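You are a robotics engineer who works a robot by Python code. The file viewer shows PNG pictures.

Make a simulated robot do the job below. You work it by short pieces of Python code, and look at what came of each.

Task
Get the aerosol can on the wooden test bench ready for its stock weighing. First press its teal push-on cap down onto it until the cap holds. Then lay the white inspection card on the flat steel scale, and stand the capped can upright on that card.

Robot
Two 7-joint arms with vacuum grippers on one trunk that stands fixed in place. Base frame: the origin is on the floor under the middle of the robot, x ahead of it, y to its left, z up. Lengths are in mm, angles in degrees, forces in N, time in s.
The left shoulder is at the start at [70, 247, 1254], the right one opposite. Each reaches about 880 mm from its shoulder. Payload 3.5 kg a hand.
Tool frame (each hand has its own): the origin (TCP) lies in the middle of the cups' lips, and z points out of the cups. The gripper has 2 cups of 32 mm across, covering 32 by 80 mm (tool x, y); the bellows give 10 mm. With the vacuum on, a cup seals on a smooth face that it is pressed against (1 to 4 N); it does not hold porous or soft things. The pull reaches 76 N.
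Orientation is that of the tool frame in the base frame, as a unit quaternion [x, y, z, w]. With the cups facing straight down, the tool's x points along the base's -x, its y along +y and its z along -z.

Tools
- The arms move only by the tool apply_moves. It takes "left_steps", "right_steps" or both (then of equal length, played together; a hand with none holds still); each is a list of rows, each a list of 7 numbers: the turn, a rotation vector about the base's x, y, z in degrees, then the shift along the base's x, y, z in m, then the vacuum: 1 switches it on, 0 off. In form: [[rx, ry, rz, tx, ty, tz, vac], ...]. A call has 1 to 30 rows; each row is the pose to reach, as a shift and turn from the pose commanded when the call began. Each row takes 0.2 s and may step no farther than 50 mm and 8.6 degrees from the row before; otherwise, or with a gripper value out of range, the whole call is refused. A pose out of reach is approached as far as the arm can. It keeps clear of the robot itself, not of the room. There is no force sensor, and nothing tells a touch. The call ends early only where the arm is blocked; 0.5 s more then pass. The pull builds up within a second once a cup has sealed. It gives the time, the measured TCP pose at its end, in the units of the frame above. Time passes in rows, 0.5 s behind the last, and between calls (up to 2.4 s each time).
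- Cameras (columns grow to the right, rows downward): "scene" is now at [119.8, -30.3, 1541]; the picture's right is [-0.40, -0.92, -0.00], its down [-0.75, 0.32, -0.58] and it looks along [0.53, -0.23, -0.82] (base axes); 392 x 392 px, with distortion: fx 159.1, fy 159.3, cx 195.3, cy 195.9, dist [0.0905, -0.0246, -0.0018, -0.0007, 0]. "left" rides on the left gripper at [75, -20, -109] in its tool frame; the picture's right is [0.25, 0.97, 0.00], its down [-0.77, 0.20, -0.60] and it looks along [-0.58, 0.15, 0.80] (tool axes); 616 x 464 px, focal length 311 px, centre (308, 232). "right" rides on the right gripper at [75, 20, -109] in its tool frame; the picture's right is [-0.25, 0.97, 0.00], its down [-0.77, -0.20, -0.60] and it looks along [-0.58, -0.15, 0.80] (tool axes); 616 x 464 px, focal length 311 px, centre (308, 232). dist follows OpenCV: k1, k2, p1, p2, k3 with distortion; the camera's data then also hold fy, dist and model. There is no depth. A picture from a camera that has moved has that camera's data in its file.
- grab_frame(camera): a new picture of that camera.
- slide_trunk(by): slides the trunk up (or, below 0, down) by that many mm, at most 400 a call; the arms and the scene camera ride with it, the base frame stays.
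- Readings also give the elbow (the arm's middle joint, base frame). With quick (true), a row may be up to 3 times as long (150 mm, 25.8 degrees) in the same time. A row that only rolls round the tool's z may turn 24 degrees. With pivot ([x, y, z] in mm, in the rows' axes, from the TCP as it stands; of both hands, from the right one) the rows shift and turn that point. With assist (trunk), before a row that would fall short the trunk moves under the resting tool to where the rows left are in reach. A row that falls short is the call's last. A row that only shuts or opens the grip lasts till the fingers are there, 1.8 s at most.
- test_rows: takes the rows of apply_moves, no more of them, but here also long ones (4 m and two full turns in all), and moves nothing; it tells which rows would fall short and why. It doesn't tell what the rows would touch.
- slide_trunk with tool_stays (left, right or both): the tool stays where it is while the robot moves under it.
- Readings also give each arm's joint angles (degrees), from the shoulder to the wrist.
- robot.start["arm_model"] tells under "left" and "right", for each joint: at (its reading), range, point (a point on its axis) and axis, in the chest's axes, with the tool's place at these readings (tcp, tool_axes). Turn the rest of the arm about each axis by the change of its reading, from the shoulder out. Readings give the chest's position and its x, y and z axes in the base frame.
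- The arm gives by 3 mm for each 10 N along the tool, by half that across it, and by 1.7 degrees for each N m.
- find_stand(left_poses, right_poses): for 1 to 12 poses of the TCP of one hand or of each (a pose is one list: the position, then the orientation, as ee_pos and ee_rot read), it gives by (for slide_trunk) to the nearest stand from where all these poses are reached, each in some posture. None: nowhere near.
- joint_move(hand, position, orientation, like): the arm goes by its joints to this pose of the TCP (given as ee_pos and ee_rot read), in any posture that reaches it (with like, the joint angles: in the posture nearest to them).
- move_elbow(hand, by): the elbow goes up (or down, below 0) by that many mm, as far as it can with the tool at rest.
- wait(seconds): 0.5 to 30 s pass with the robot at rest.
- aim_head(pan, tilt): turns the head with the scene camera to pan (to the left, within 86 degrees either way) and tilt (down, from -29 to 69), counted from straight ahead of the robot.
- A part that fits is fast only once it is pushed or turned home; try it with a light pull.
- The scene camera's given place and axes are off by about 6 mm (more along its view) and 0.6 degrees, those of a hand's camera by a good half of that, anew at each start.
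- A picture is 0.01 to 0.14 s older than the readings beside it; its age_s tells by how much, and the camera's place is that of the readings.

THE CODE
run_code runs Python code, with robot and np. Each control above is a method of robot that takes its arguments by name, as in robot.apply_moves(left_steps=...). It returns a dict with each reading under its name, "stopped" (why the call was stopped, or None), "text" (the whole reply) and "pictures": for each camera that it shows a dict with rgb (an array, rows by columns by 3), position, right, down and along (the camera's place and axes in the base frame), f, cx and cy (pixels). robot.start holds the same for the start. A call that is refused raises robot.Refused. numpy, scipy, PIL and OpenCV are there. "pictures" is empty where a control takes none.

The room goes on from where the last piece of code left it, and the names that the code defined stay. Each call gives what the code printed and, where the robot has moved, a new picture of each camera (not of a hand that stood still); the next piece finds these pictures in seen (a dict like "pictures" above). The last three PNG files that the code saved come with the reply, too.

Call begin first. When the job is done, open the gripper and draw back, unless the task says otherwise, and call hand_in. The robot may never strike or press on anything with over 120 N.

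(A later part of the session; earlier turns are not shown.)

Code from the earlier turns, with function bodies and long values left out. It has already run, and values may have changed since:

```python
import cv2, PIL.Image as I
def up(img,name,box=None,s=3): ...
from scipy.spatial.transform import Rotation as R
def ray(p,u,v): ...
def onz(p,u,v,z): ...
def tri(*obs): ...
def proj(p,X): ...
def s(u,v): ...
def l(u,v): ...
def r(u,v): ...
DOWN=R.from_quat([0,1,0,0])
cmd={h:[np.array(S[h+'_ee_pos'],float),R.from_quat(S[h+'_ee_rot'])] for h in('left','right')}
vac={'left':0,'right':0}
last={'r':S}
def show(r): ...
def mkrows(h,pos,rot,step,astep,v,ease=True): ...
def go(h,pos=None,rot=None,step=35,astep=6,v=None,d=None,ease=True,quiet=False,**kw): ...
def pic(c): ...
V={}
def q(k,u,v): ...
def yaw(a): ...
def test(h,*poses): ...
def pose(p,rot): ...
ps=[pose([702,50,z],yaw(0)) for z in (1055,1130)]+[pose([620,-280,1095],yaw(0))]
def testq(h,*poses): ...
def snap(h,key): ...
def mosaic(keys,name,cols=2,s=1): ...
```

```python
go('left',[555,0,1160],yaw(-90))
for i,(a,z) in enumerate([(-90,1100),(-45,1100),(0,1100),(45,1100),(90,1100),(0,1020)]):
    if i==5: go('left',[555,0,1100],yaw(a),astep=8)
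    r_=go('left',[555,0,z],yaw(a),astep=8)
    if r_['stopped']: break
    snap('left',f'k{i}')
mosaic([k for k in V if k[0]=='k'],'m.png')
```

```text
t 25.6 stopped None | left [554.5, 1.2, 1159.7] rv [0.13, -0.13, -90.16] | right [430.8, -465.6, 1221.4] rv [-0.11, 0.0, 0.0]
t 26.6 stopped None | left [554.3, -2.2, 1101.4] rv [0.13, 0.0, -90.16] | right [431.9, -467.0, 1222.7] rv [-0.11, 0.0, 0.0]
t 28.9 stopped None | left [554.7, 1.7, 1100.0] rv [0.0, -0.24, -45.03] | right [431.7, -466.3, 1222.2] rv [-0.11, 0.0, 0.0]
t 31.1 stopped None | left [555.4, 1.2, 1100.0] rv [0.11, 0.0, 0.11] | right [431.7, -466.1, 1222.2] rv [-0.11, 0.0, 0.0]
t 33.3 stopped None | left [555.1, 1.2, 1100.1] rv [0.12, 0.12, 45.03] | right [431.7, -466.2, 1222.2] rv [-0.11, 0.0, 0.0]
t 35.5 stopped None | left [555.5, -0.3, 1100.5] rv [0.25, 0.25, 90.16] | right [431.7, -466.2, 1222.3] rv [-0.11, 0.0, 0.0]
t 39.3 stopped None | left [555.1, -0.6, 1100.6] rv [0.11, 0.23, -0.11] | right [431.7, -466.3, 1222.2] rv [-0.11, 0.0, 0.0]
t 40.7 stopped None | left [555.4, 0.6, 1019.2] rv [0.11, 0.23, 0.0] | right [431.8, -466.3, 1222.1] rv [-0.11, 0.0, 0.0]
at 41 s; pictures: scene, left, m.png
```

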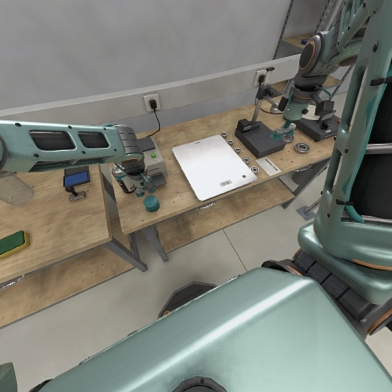

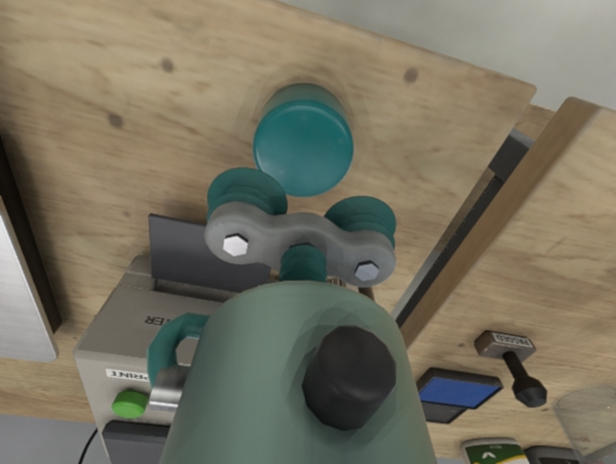

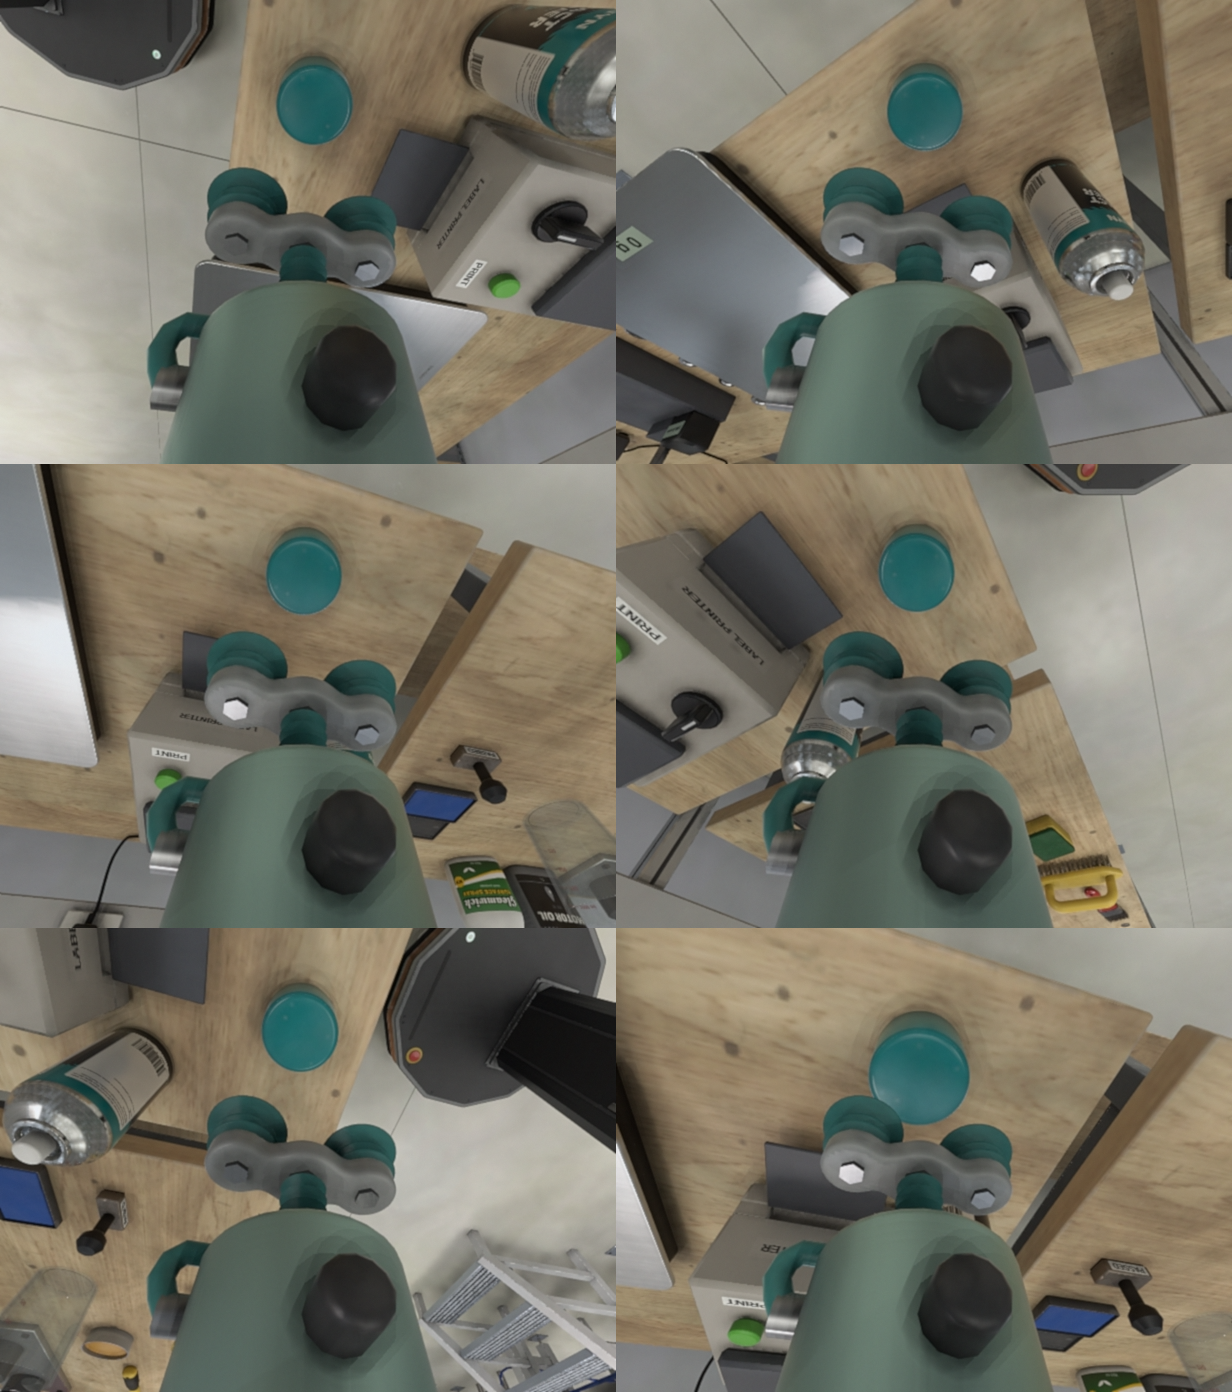

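```python
from scipy.optimize import least_squares
from scipy import ndimage as ndi
gm={}
m=np.ones((464,616),np.uint8)
cv2.fillPoly(m,[np.array([(200,190),(240,160),(285,180),(320,205),(360,190),(402,215),(402,290),(425,360),(445,464),(150,464),(142,410),(140,340),(175,305),(215,300),(200,250)])],0)
gm['left']=m
def Rcam(p): return np.c_[p['right'],p['down'],p['along']]
def corr(p,x,dv=None):
    # x: mount correction in camera frame (t mm, r deg); dv: per-view correction in base frame
    Rc=R.from_matrix(Rcam(p)); pos=np.array(p['position'])+Rc.apply(x[:3]); Rc=Rc*R.from_rotvec(x[3:6],degrees=True)
    if dv is not None: pos=pos+dv[:3]; Rc=R.from_rotvec(dv[3:],degrees=True)*Rc
    M=Rc.as_matrix(); o=dict(p); o.update(position=pos,right=M[:,0],down=M[:,1],along=M[:,2]); return o
def rect(p,z,box,res=1.0):
    xs=np.arange(box[0],box[1],res);ys=np.arange(box[2],box[3],res)
    X,Y=np.meshgrid(xs,ys,indexing='ij');P=np.c_[X.ravel(),Y.ravel(),np.full(X.size,z)]
    uv=proj(p,P); uv[((P-p['position'])@p['along'])<10]=-100
    uv=uv.reshape(*X.shape,2).astype(np.float32)
    return cv2.remap(p['rgb'],uv[...,0],uv[...,1],cv2.INTER_CUBIC),uv
def matches(keys,hand,z,box,xm,W=15,Sr=9):
    G={}
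    for k in keys:
        p=corr(V[k],xm);im,uv=rect(p,z,box)
        ok=cv2.remap(gm[hand],uv[...,0],uv[...,1],cv2.INTER_NEAREST)>0
        f=cv2.GaussianBlur(im.astype(float),(0,0),1)
        ok&=(f[...,0]>f[...,2]*1.17)&(f[...,0]>75)&(f[...,0]>f[...,1]*1.05)
        g=np.log(im.astype(np.float32).mean(2)+5);g=cv2.GaussianBlur(g,(0,0),1)-cv2.GaussianBlur(g,(0,0),6)
        G[k]=(g,ndi.minimum_filter(ok,2*W+5,mode='constant'),p)
    out=[]
    for a in range(len(keys)):
        ga,oa,pa=G[keys[a]]
        e=cv2.cornerMinEigenVal(ga,2*W-5,3)*oa
        pts=cv2.goodFeaturesToTrack(ga,80,0.02,18,mask=oa.astype(np.uint8),blockSize=15)
        if pts is None: continue
        for (j,i) in pts[:,0].astype(int):
            if min(i,j)<W+Sr or i+W+Sr>=ga.shape[0] or j+W+Sr>=ga.shape[1]: continue
            for b in range(a+1,len(keys)):
                gb,ob,pb=G[keys[b]]
                if not ob[i,j]: continue
                c=cv2.matchTemplate(gb[i-W-Sr:i+W+Sr+1,j-W-Sr:j+W+Sr+1],ga[i-W:i+W+1,j-W:j+W+1],cv2.TM_CCOEFF_NORMED)
                ii,jj=np.unravel_index(c.argmax(),c.shape)
                if c.max()<0.8 or min(ii,jj)==0 or max(ii,jj)==2*Sr: continue
                cii=c[ii-1,jj]-2*c[ii,jj]+c[ii+1,jj];cjj=c[ii,jj-1]-2*c[ii,jj]+c[ii,jj+1]
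                if max(cii,cjj)>-0.02: continue
                di=ii-Sr+.5*(c[ii-1,jj]-c[ii+1,jj])/cii;dj=jj-Sr+.5*(c[ii,jj-1]-c[ii,jj+1])/cjj
                out.append((a,b,*proj(pa,[box[0]+i,box[2]+j,z])[0],*proj(pb,[box[0]+i+di,box[2]+j+dj,z])[0]))
    return np.array(out)
def onzs(p,uv,z):
    d=np.c_[(uv[:,0]-p['cx'])/p['f'],(uv[:,1]-p['cy'])/p['f'],np.ones(len(uv))]@Rcam(p).T
    return p['position']+d*((z-p['position'][2])/d[:,2])[:,None]
def bundle(keys,M,z0):
    n=len(keys)
    def f(x):
        ps=[corr(V[k],x[:6],x[7+6*i:13+6*i]) for i,k in enumerate(keys)]
        A=np.zeros((len(M),2));B=A.copy()
        for i in range(n):
            s_=M[:,0]==i;A[s_]=onzs(ps[i],M[s_,2:4],x[6])[:,:2]
            s_=M[:,1]==i;B[s_]=onzs(ps[i],M[s_,4:6],x[6])[:,:2]
        e=(A-B).ravel()/0.7; e=np.sign(e)*np.sqrt(2*(np.sqrt(1+e*e)-1))
        return np.r_[e,x[:3]/2.5,x[3:6]/0.35,(x[7:].reshape(-1,6)/[.6,.6,.6,.1,.1,.1]).ravel()]
    x0=np.zeros(7+6*n);x0[6]=z0
    o=least_squares(f,x0)
    C=np.linalg.inv(o.jac.T@o.jac)
    print('n',len(M),'rms',np.sqrt(np.mean(o.fun[:2*len(M)]**2))*.7,'mount',o.x[:6].round(2).tolist(),'z',o.x[6],'sd',np.sqrt(np.diag(C))[:7].round(2).tolist())
    return o.x
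keysL=[k for k in V]
xm=np.zeros(6);zb=897
for it in range(2):
    M=matches(keysL,'left',zb,(470,950,-230,140),xm)
    XL=bundle(keysL,M,zb);xm=XL[:6];zb=XL[6]
for i,k in enumerate(keysL): print(k,int(((M[:,0]==i)|(M[:,1]==i)).sum()),XL[7+6*i:13+6*i].round(2).tolist())
```

```text
n 618 rms 0.2969548511217274 mount [1.34, 2.48, 1.9, 0.02, 0.11, -0.18] z 899.3785226398489 sd [0.45, 1.56, 2.01, 0.06, 0.1, 0.12, 2.59]
n 618 rms 0.27315958194076806 mount [1.48, 2.66, 2.05, 0.05, 0.1, -0.21] z 899.2941627948783 sd [0.45, 1.56, 2.01, 0.06, 0.1, 0.12, 2.59]
l1 98 [-0.14, -0.38, -0.5, -0.03, 0.08, 0.01]
l2 160 [0.05, -0.13, 0.76, -0.04, -0.07, -0.04]
l3 88 [0.21, -0.57, -0.22, -0.09, -0.02, -0.04]
l0 170 [0.38, -0.06, 0.14, 0.01, -0.1, 0.05]
c0 12 [0.02, 0.04, 0.03, 0.01, 0.0, 0.01]
c1 29 [-0.37, 0.38, 0.26, 0.08, 0.06, 0.04]
c2 88 [0.26, -0.15, -0.27, -0.03, -0.04, -0.03]
c3 67 [-0.08, 0.55, 0.56, 0.03, 0.04, 0.03]
c4 90 [-0.46, -0.56, 0.34, -0.04, 0.06, 0.13]
k0 41 [-0.04, 0.1, -0.51, 0.04, 0.02, 0.02]
k1 95 [0.31, 0.4, -0.18, 0.08, -0.04, -0.05]
k2 122 [-0.44, 0.33, -0.02, 0.05, 0.02, -0.09]
k3 44 [-0.1, 0.13, 0.39, 0.04, -0.01, 0.01]
k4 30 [-0.03, -0.19, -0.21, -0.03, 0.0, -0.0]
k5 102 [0.44, 0.11, -0.57, -0.0, 0.01, -0.03]
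at 41 s; pictures: none, as the robot has not moved
```

```python
mount={'left':XL[:6].copy()}
C={k:corr(V[k],XL[:6],XL[7+6*i:13+6*i]) for i,k in enumerate(keysL)}
th=np.linspace(0,2*np.pi,120,endpoint=False)
def circ(c,r): return np.c_[c[0]+r*np.cos(th),c[1]+r*np.sin(th),np.full(len(th),c[2])]
def crop(p,cen,half=60,s=4,curves=(),pts=()):
    u,v=proj(p,cen)[0];u0,v0=int(u-half),int(v-half)
    M_=np.array([[s,0,(-u0+.5)*s-.5],[0,s,(-v0+.5)*s-.5]],float)
    im=cv2.warpAffine(p['rgb'],M_,(2*half*s,2*half*s),flags=cv2.INTER_CUBIC)
    for cv_ in curves:
        for a in proj(p,cv_)[::2]:
            b=M_@[*a,1];cv2.circle(im,(int(round(b[0])),int(round(b[1]))),1,(255,0,0),-1)
    return im
def sheet(ims,name,cols=3):
    ims=list(ims)
    while len(ims)%cols: ims.append(np.zeros_like(ims[0]))
    I.fromarray(np.vstack([np.hstack(ims[i:i+cols]) for i in range(0,len(ims),cols)])).save(name)
def tealcontour(p,cen,mask=None):
    f=cv2.GaussianBlur(p['rgb'].astype(np.float32),(0,0),0.6);t=f[...,1]-f[...,0]
    t4=cv2.resize(t,None,fx=4,fy=4,interpolation=cv2.INTER_LINEAR)
    lab,n=ndi.label(t4>18);u,v=proj(p,cen)[0];mm=ndi.binary_fill_holes(lab==lab[int(v*4),int(u*4)])
    c=max(cv2.findContours(mm.astype(np.uint8),cv2.RETR_EXTERNAL,cv2.CHAIN_APPROX_NONE)[0],key=len)[::8,0]
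    c=(c+.5)/4-.5
    return c
def hulld(p,P3,c):
    h=cv2.convexHull(proj(p,P3).astype(np.float32))
    return np.array([cv2.pointPolygonTest(h,(float(a),float(b)),True) for a,b in c])
ks=['k0','k1','k2','k3','k4','c2','c4','l0']
cs={k:tealcontour(C[k],[554,0,935]) for k in ks}
def f(x): return np.concatenate([hulld(C[k],np.vstack([circ([x[0],x[1],x[2]],x[3]),circ([x[0],x[1],x[4]],x[3])]),cs[k]) for k in ks])
o=least_squares(f,[554,0,936,28,900],diff_step=None,x_scale=1,loss='soft_l1',jac=lambda x:np.stack([(f(x+e*.1)-f(x-e*.1))/.2 for e in np.eye(5)],1))
print(o.x.round(2).tolist(),np.std(o.fun)); capx=o.x
sheet([crop(C[k],capx[:3],50,4,[circ(capx[:3],capx[3]),circ([*capx[:2],capx[4]],capx[3])]) for k in ['k0','k2','k4','c2','c4','k5']],'a.png')
sheet([crop(C[k],[702,74,1040],50,4) for k in ['c0','c1','c2','c3','c4','k4']],'b.png')
for k in ['c0','c1','c2','c3','c4','k4','k1']: print(k,(proj(C[k],[702,74,1040])[0]-50).astype(int))
up(V['k4']['rgb'],'c.png',(0,80,200,260),6)
```

```text
[558.76, 0.48, 941.45, 31.15, 924.15] 1.03624297982358
c0 [254  76]
c1 [250  74]
c2 [251  71]
c3 [257  78]
c4 [259  75]
k4 [  1 155]
k1 [438 221]
at 41 s; pictures: a.png, b.png, c.png
```

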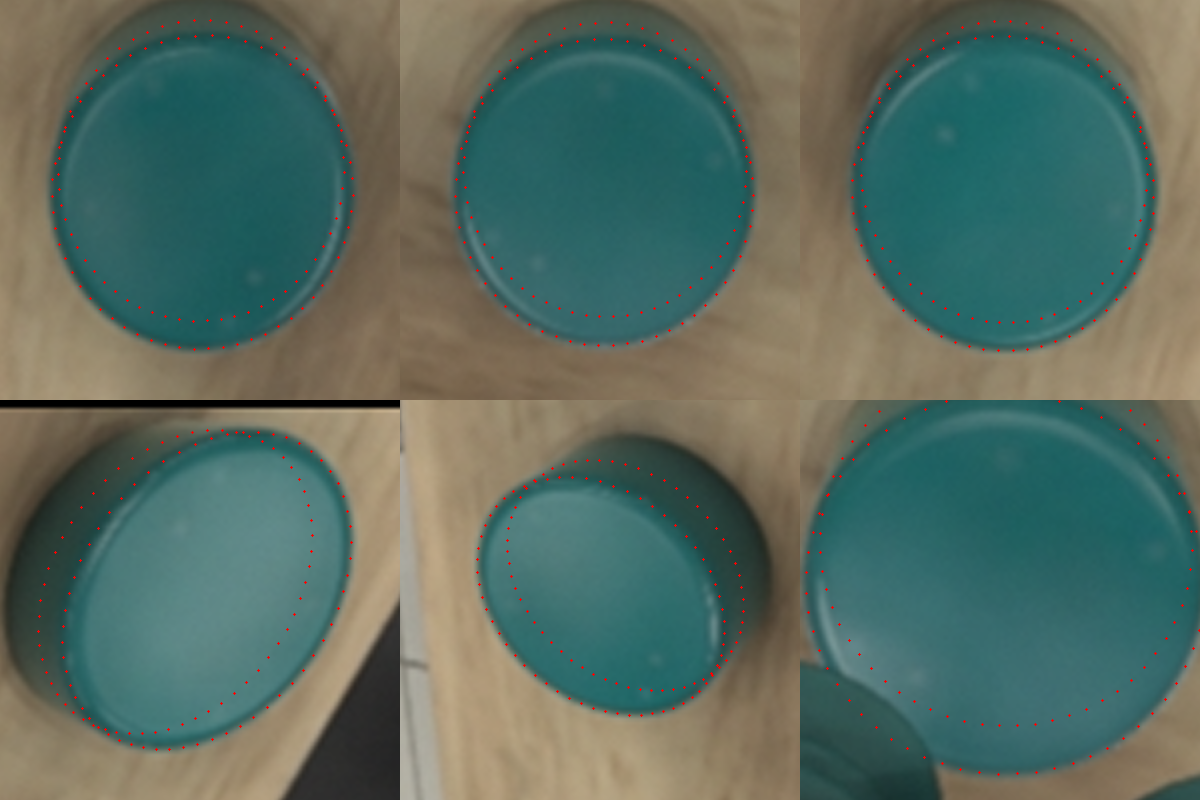

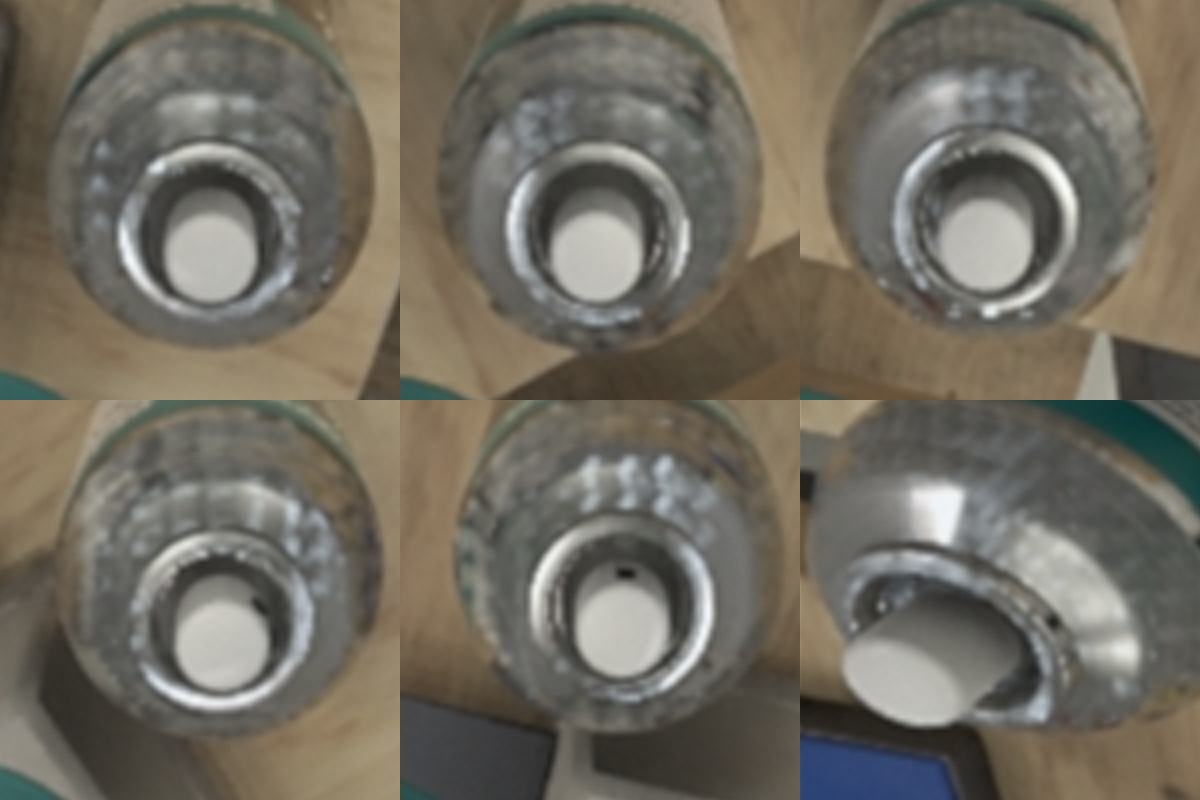

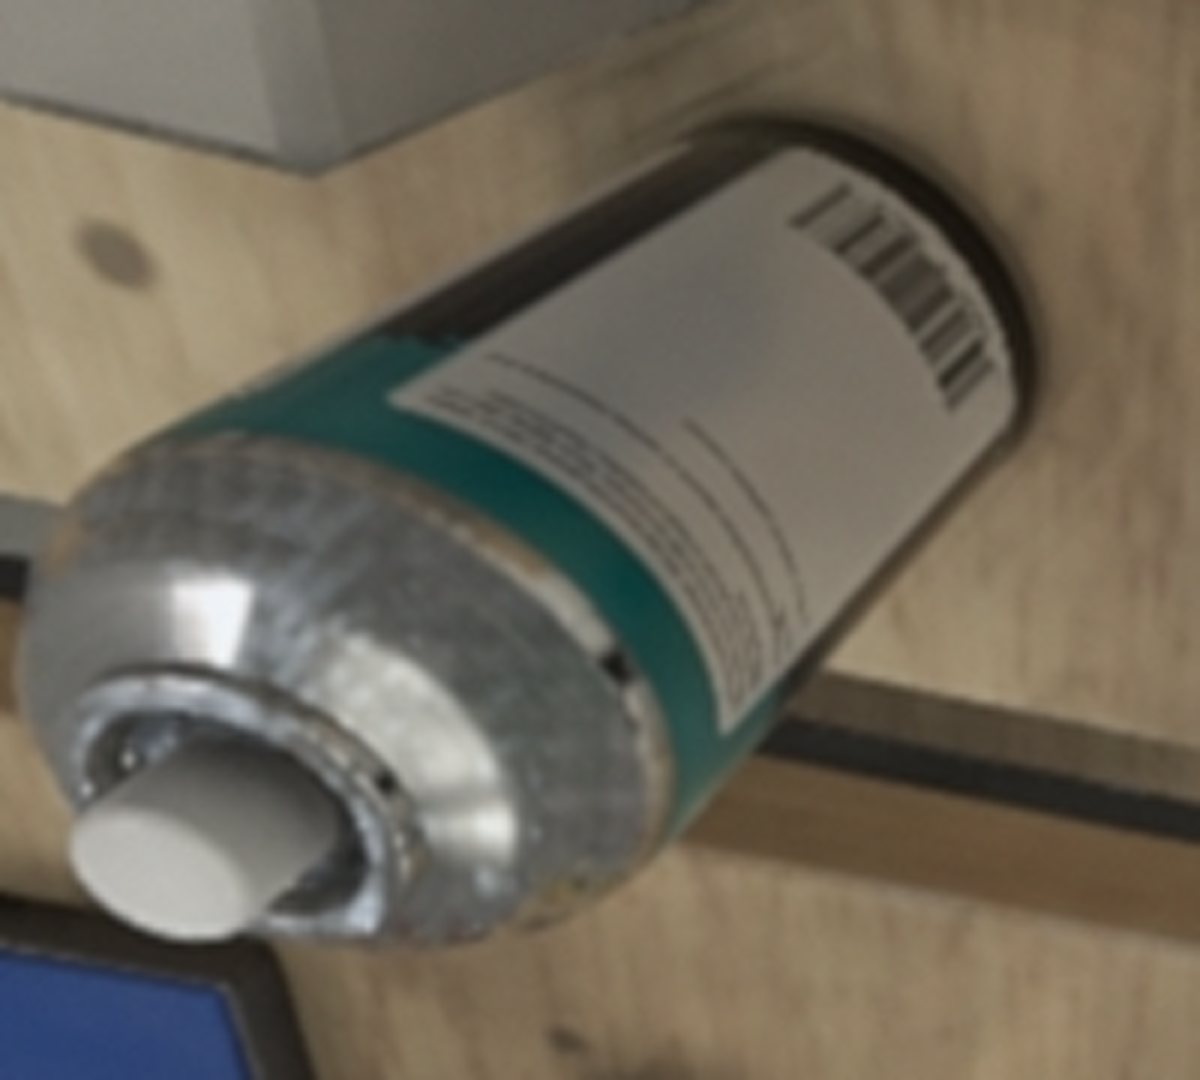

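```python
def cp(k,x,y,cen=[702,74,1040],half=50,s=4):
    u0,v0=(proj(C[k],cen)[0]-half).astype(int); return (C[k],(x+.5)/s-.5+u0,(y+.5)/s-.5+v0)
noz,e=tri(cp('c0',210,255),cp('c1',197,255),cp('c2',186,243),cp('c3',221,245),cp('c4',222,232),cp('k4',102,277))
print(noz,e)
col,e=tri(cp('c0',209,230),cp('c1',198,231),cp('c2',186,220),cp('c3',221,221),cp('c4',222,207));print(col,e)
x,y=noz[:2]
cur=[circ(noz,7.5),circ([x,y,col[2]],15.5),circ([x,y,1020],29),circ([x,y,899.3],29)]
sheet([crop(C[k],[x,y,990],90,3,cur) for k in ['c0','c2','c4','k4','k1','k0']],'a.png')
```

```text
[ 704.7   76.  1058.1] [0.4 0.2 0.2 0.3 0.4 0.7]
[ 704.9   76.1 1045. ] [0.5 0.1 0.3 0.1 0.3]
at 41 s; pictures: a.png
```

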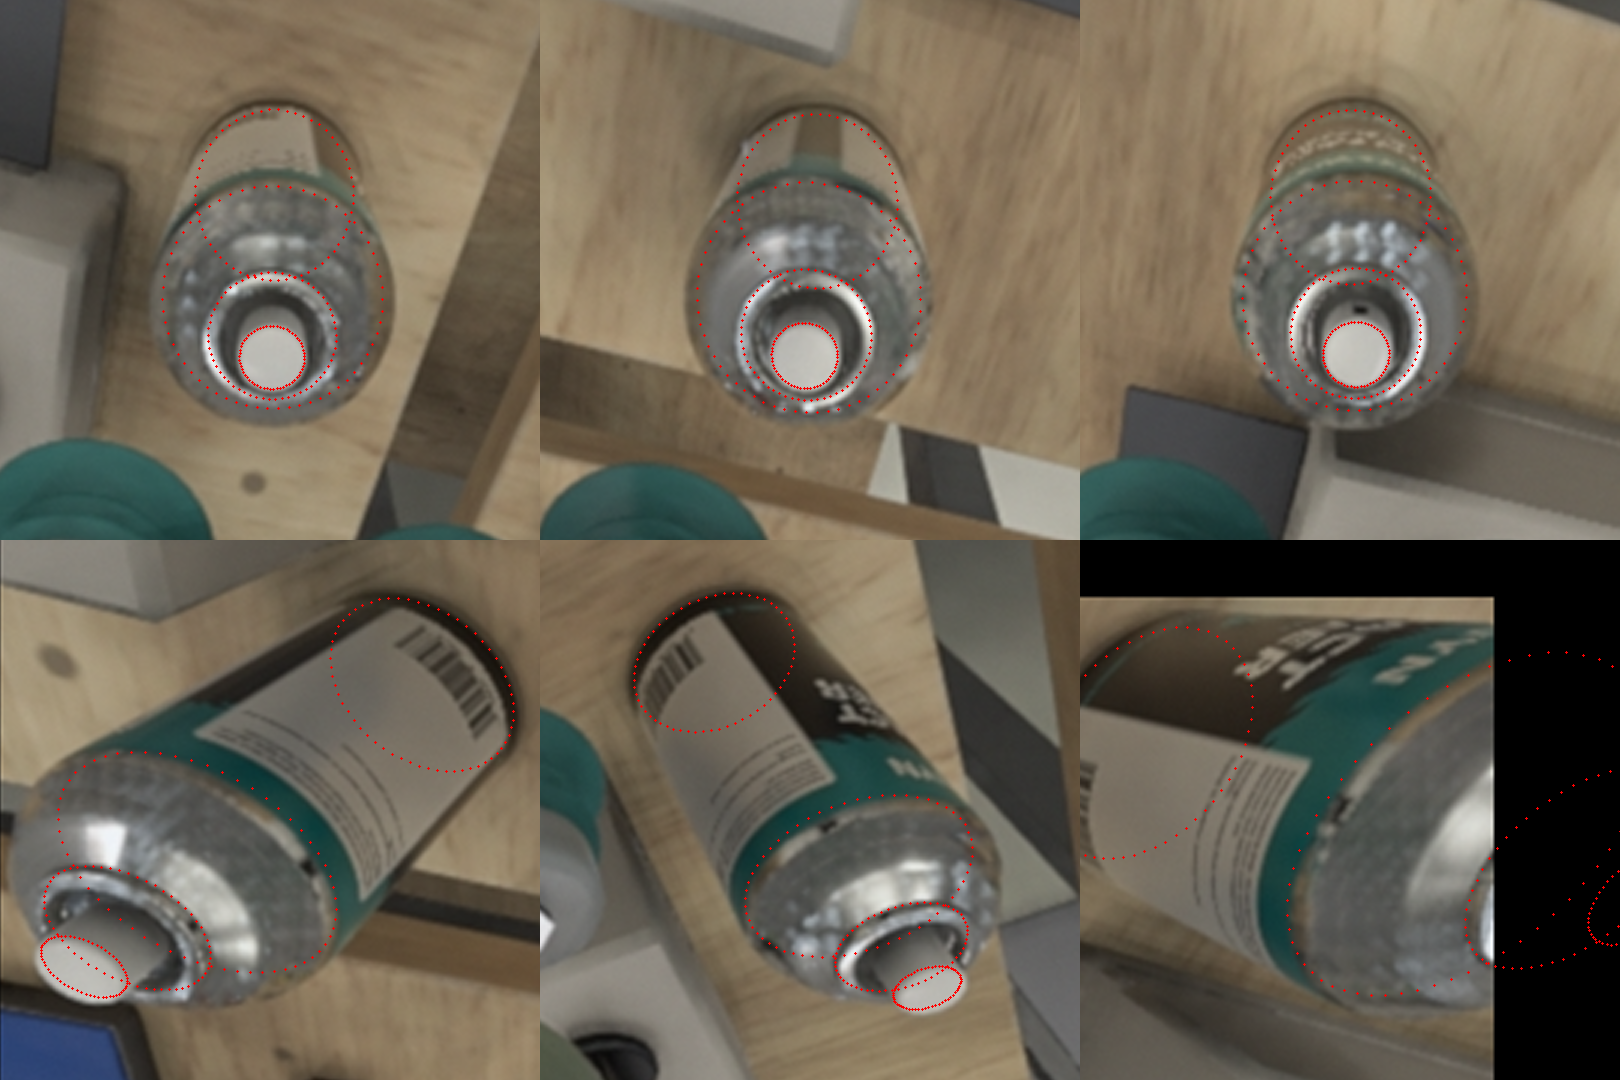

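```python
CAN=np.array([704.8,76.0]);CAP=np.array([558.8,0.5])
r_=go('left',[CAP[0],CAP[1]+24,968],yaw(0),step=20)
def look(h,key):
    p=snap(h,key); C[key]=corr(p,mount.get(h,np.zeros(6))); return C[key]
p=look('left','p0')
def toolcirc(p,c,r): return p['tcp']+p['rot'].apply(circ(c,r))
cur=[toolcirc(p,[0,-24,0],16),toolcirc(p,[0,24,0],16),circ(capx[:3],capx[3])]
I.fromarray(crop(p,p['tcp'],120,4,cur)).save('a.png')
print(p['rot'].inv().apply(V['p0']['position']-p['tcp']),p['rot'].inv().apply(p['position']-p['tcp']))
```

```text
t 42.1 stopped None | left [559.5, 26.4, 969.9] rv [0.11, 0.23, 0.0] | right [431.8, -466.1, 1222.3] rv [-0.11, 0.0, 0.0]
[  76.7  -20.7 -107. ] [  73.9  -18.4 -107. ]
at 42 s; pictures: scene, left, a.png
```

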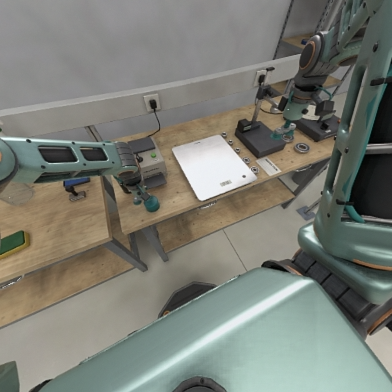

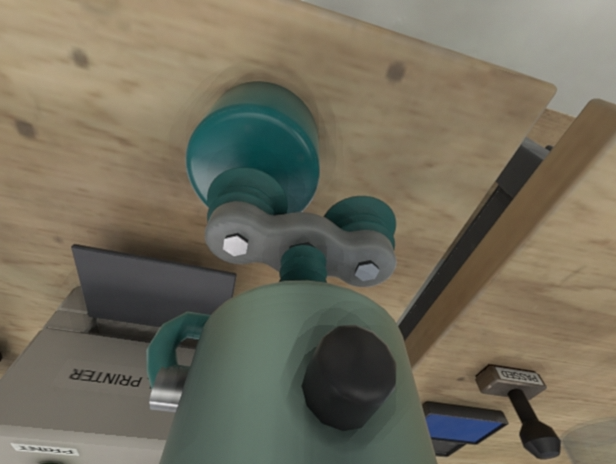

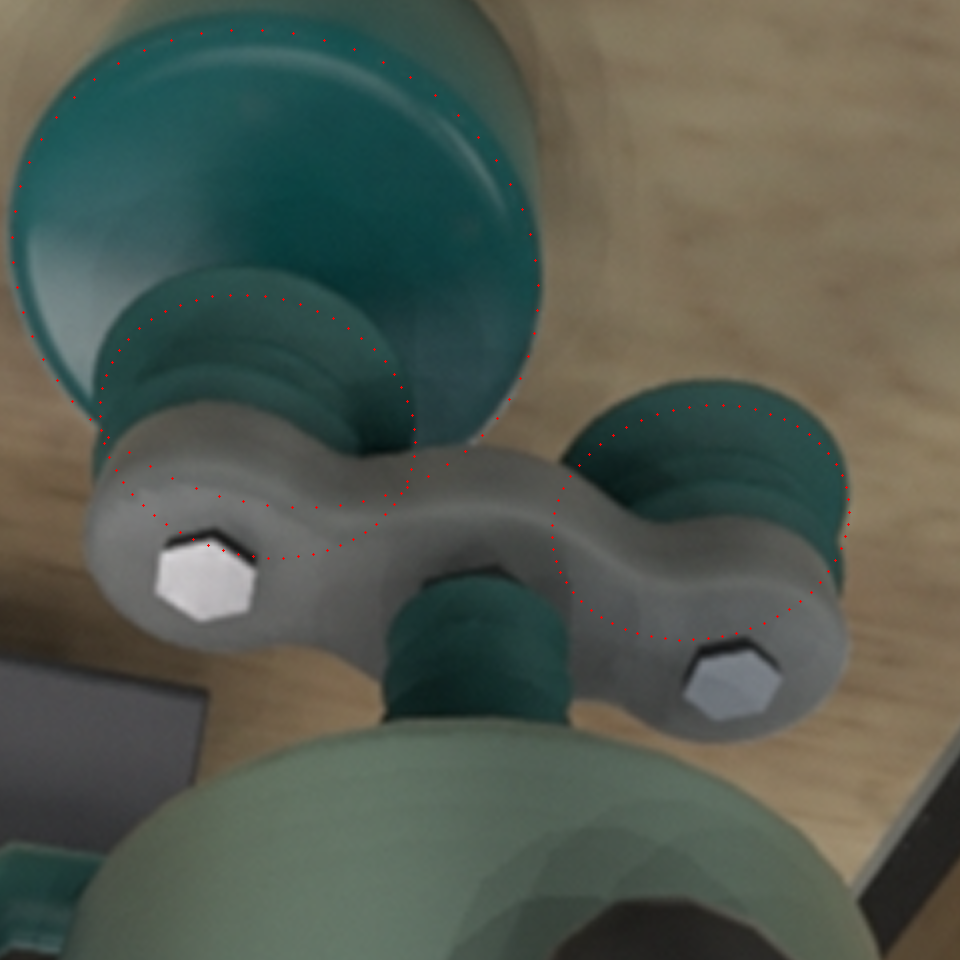

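```python
def look(h,key,w=0.5):
    if w: last['r']=robot.wait(seconds=w)
    p=snap(h,key); C[key]=corr(p,mount.get(h,np.zeros(6))); return C[key]
for i in range(3):
    p=look('left','p0')
    print(p['tcp'],V['p0']['position'],p['rot'].inv().apply(V['p0']['position']-p['tcp']),cmd['left'][0])
cur=[toolcirc(p,[0,-24,0],16),toolcirc(p,[0,24,0],16),circ(capx[:3],capx[3])]
I.fromarray(crop(p,p['tcp']-[10,10,0],130,4,cur)).save('a.png')
for k in keysL[4:]: print(k,V[k]['rot'].inv().apply(V[k]['position']-V[k]['tcp']),V[k]['cmd'][1].inv().apply(V[k]['position']-V[k]['cmd'][0]))
```

```text
[559.8  26.6 969.4] [ 483.5    5.6 1076.7] [  76.7  -20.8 -107. ] [558.8  24.5 968. ]
[559.8  26.5 969.5] [ 483.4    5.6 1076.8] [  76.8  -20.7 -107. ] [558.8  24.5 968. ]
[559.8  26.5 969.5] [ 483.4    5.5 1076.8] [  76.8  -20.8 -107. ] [558.8  24.5 968. ]
c0 [  75.9  -19.7 -108.1] [  75.3  -19.5 -109. ]
c1 [  75.8  -19.4 -107.2] [  74.9  -19.7 -108.8]
c2 [  74.5  -17.5 -107.8] [  73.4  -17.8 -108.9]
c3 [  74.5  -20.5 -107.2] [  76.4  -21.6 -107.1]
c4 [  76.5  -20.1 -107.4] [  76.5  -19.6 -107.6]
k0 [  75.5  -21.5 -108.5] [  73.2  -22.1 -110. ]
k1 [  75.2  -21.7 -109.1] [  77.   -20.9 -108.8]
k2 [  76.1  -20.1 -108.8] [  75.7  -19.3 -108.8]
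k3 [  75.9  -18.8 -108.6] [  74.9  -18.3 -108.7]
k4 [  74.4  -17.9 -109.1] [  74.6  -19.2 -109.5]
k5 [  76.5  -19.9 -108.3] [  75.7  -19.5 -107.8]
at 44 s; pictures: scene, a.png
```

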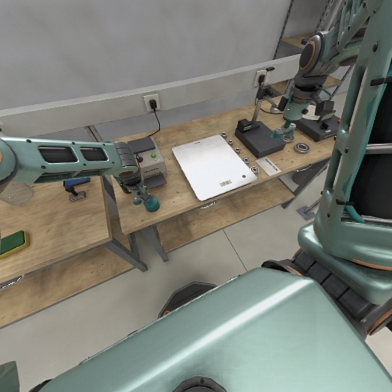

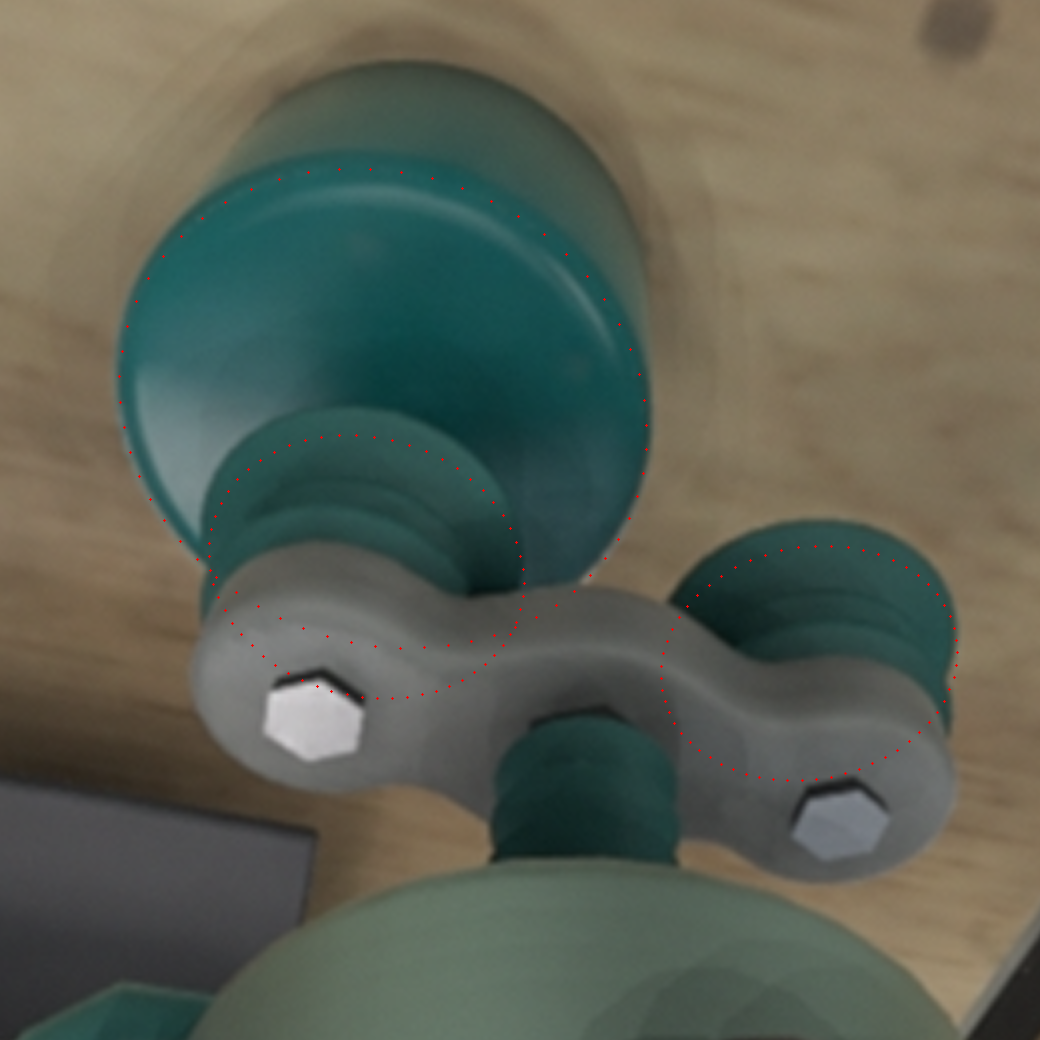

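```python
go('left',[CAP[0]-0.3,CAP[1]+23.3,948],step=8)
go('left',[CAP[0]-0.3,CAP[1]+23.3,939],step=2.5,v=1)
p=look('left','p1',1.2)
go('left',d=[0,0,30],step=6)
p2=look('left','p2')
sheet([crop(a,a['tcp']+[-10,-20,0],110,3) for a in (p,p2)],'a.png',2)
```

```text
t 45.0 stopped None | left [558.2, 23.7, 947.6] rv [0.11, 0.23, 0.0] | right [431.8, -466.3, 1222.1] rv [-0.11, 0.0, 0.0]
t 46.9 stopped None | left [558.2, 23.2, 944.5] rv [-1.15, -0.11, 0.11] | right [430.6, -466.6, 1222.8] rv [-0.11, -0.11, 0.0]
t 50.0 stopped None | left [557.3, 24.2, 969.6] rv [-0.23, 0.0, 0.11] | right [432.4, -467.1, 1221.7] rv [-0.11, 0.0, 0.0]
at 50 s; pictures: scene, left, a.png
```

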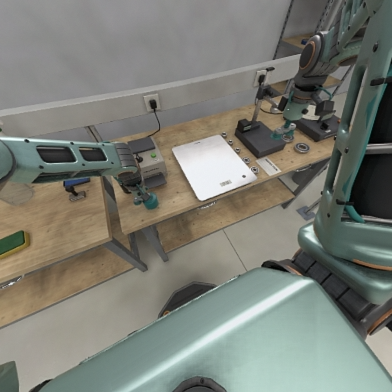

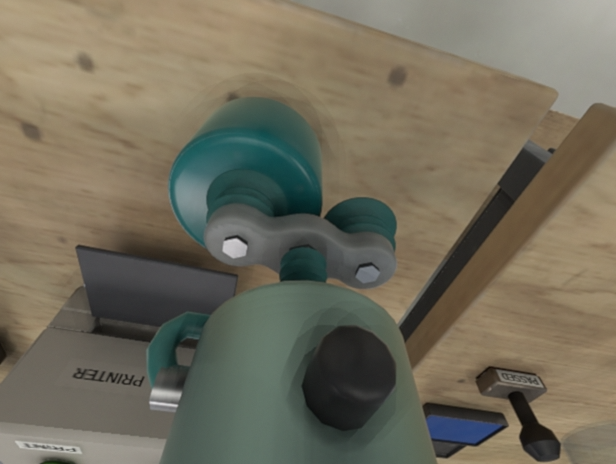

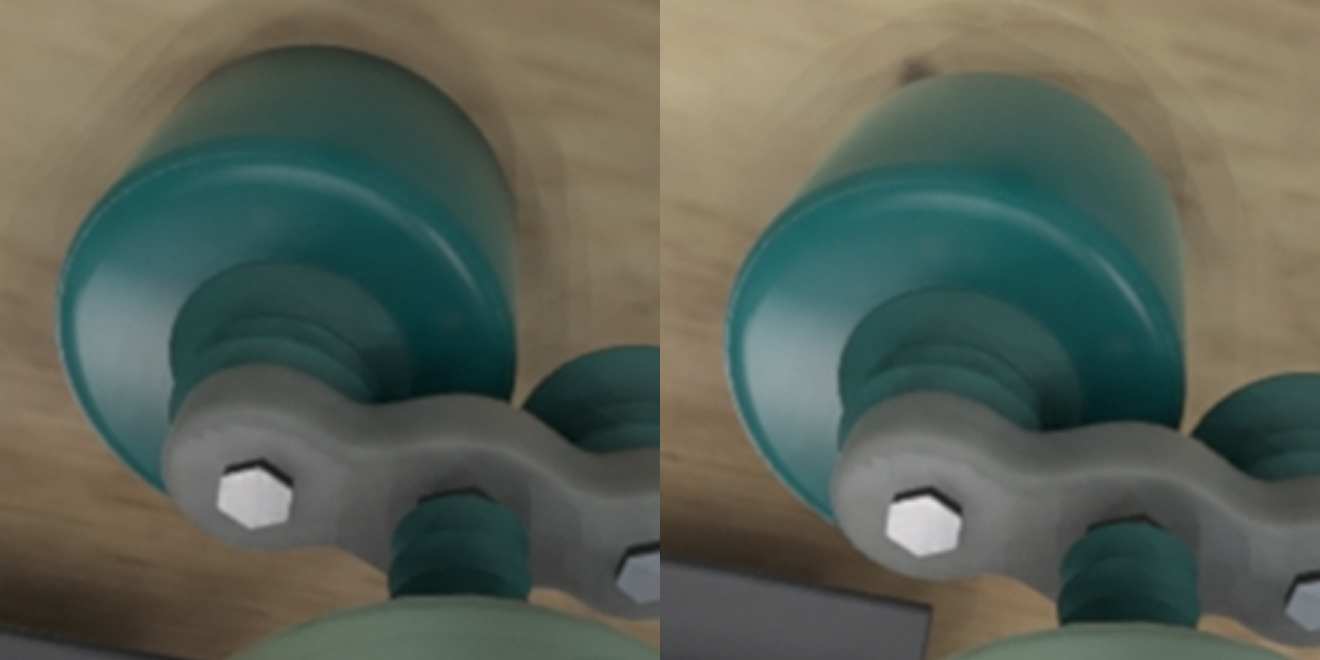

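```python
go('left',[558.5,24,1135],step=30)
go('left',[CAN[0],CAN[1]+24,1135],step=30)
p=look('left','p3')
def aim(az,pitch): return R.from_euler('z',az,degrees=True)*R.from_euler('y',-pitch,degrees=True)*DOWN
for az,pt,pp in [(46,80,[595,-50,1105]),(46,70,[595,-50,1090]),(40,60,[595,-50,1075])]:
    print(az,pt,testq('right',([520,-250,1150],aim(az,pt)),(pp,aim(az,pt))))
```

```text
t 52.7 stopped None | left [559.0, 24.6, 1136.6] rv [-0.11, 0.34, 0.11] | right [432.3, -467.3, 1221.6] rv [-0.11, 0.0, 0.0]
t 55.1 stopped None | left [704.4, 101.1, 1134.8] rv [0.23, -0.23, 0.11] | right [432.4, -467.3, 1221.6] rv [-0.11, 0.0, 0.0]
46 80 every row is in reach
46 70 every row is in reach
40 60 every row is in reach
at 56 s; pictures: scene, left
```

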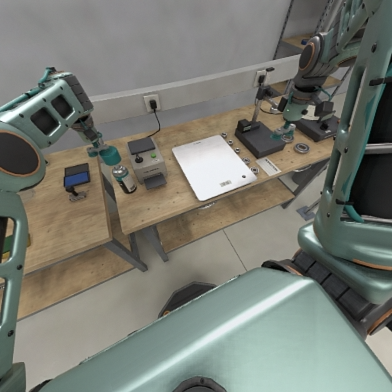

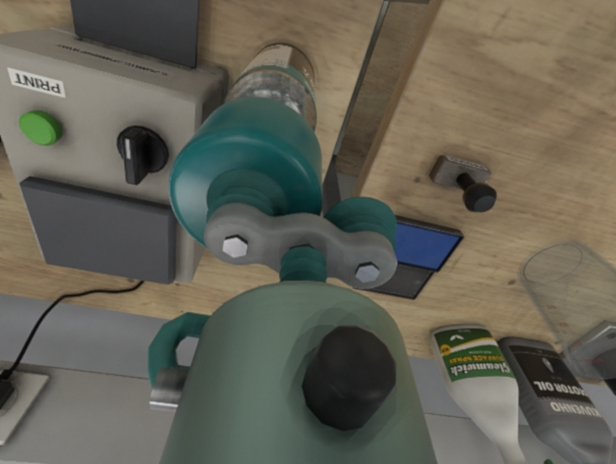

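```python
tp=[650,-65,1130];rot=aim(66,80)
t=testq('right',([500,-300,1180],aim(33,40)),([580,-200,1150],rot),(tp,rot));print(t)
if 'every' in t:
    go('right',[500,-300,1180],aim(33,40))
    go('right',[580,-200,1150],rot)
    go('right',tp,rot,step=25)
    p=look('right','o0');print(p['position'])
    up(np.rot90(p['rgb'],2).copy(),'a.png',None,2)
```

```text
every row is in reach
t 58.7 stopped None | left [704.6, 101.4, 1134.7] rv [0.23, -0.11, 0.11] | right [501.9, -300.1, 1179.9] rv [11.5, -39.13, 31.66]
t 61.6 stopped None | left [704.8, 101.0, 1134.6] rv [0.23, -0.11, 0.11] | right [580.1, -200.8, 1150.0] rv [45.8, -70.33, 54.41]
t 64.2 stopped None | left [704.2, 101.0, 1135.1] rv [0.23, -0.11, 0.11] | right [650.8, -64.6, 1131.8] rv [45.82, -70.23, 54.43]
[ 584.  -167.5 1076.1]
at 65 s; pictures: scene, right, a.png
```

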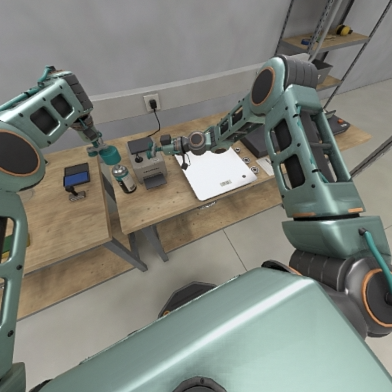

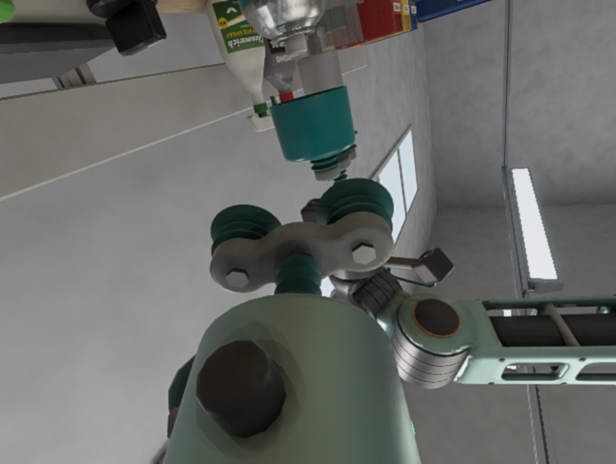

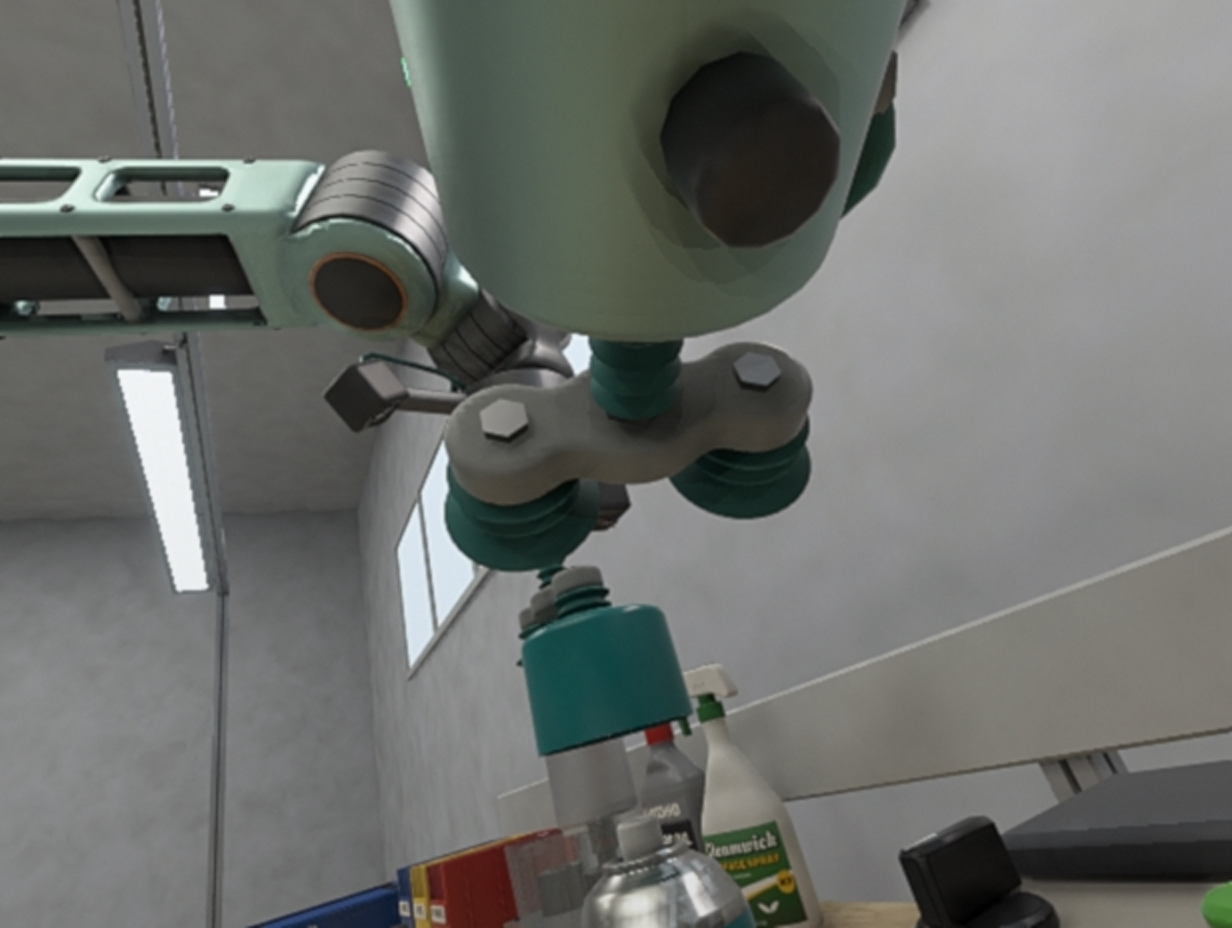

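```python
go('right',[640,-50,1080],aim(63,62),step=15,astep=4)
go('left',[CAN[0],CAN[1]+24,1110],step=10)
def virt(p,cen,w=110,h=150,s=6,curves=(),grid=False):
    # picture resampled on the vertical plane through cen that faces the camera; s px per mm
    cen=np.array(cen,float);d=cen-p['position'];d[2]=0;d/=np.linalg.norm(d);e=np.array([d[1],-d[0],0])
    a=(np.arange(w*s)+.5)/s-w/2;b=h/2-(np.arange(h*s)+.5)/s
    A,B=np.meshgrid(a,b);P=cen+A.reshape(-1,1)*e+B.reshape(-1,1)*[0,0,1]
    uv=proj(p,P).reshape(*A.shape,2).astype(np.float32)
    im=cv2.remap(p['rgb'],uv[...,0],uv[...,1],cv2.INTER_CUBIC)
    for cv_ in curves:
        D=cv_-p['position'];Q=p['position']+D*(((cen-p['position'])@d)/(D@d))[:,None]-cen
        for q_ in Q[::2]: cv2.circle(im,(int((q_@e+w/2)*s),int((h/2-q_[2])*s)),1,(255,0,0),-1)
    return im,e
po=look('right','o1');pl=look('left','p4')
im,e=virt(po,[*CAN,1055],100,150,7);print(e,po['position'])
I.fromarray(im).save('a.png')
cur=[circ([*CAN,1023],31),circ([*CAN,899.3],31)]
I.fromarray(crop(pl,[*CAN,1060],120,4,cur)).save('b.png')
```

```text
t 66.6 stopped None | left [704.1, 101.2, 1135.1] rv [0.23, -0.11, 0.11] | right [641.0, -50.1, 1081.4] rv [34.05, -55.49, 56.63]
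t 67.9 stopped None | left [703.8, 99.3, 1111.5] rv [0.0, 0.0, 0.11] | right [640.8, -50.5, 1081.4] rv [34.05, -55.49, 56.63]
[ 0.9 -0.5  0. ] [ 564.9 -158.3 1065.4]
at 69 s; pictures: scene, right, left, a.png, b.png
```

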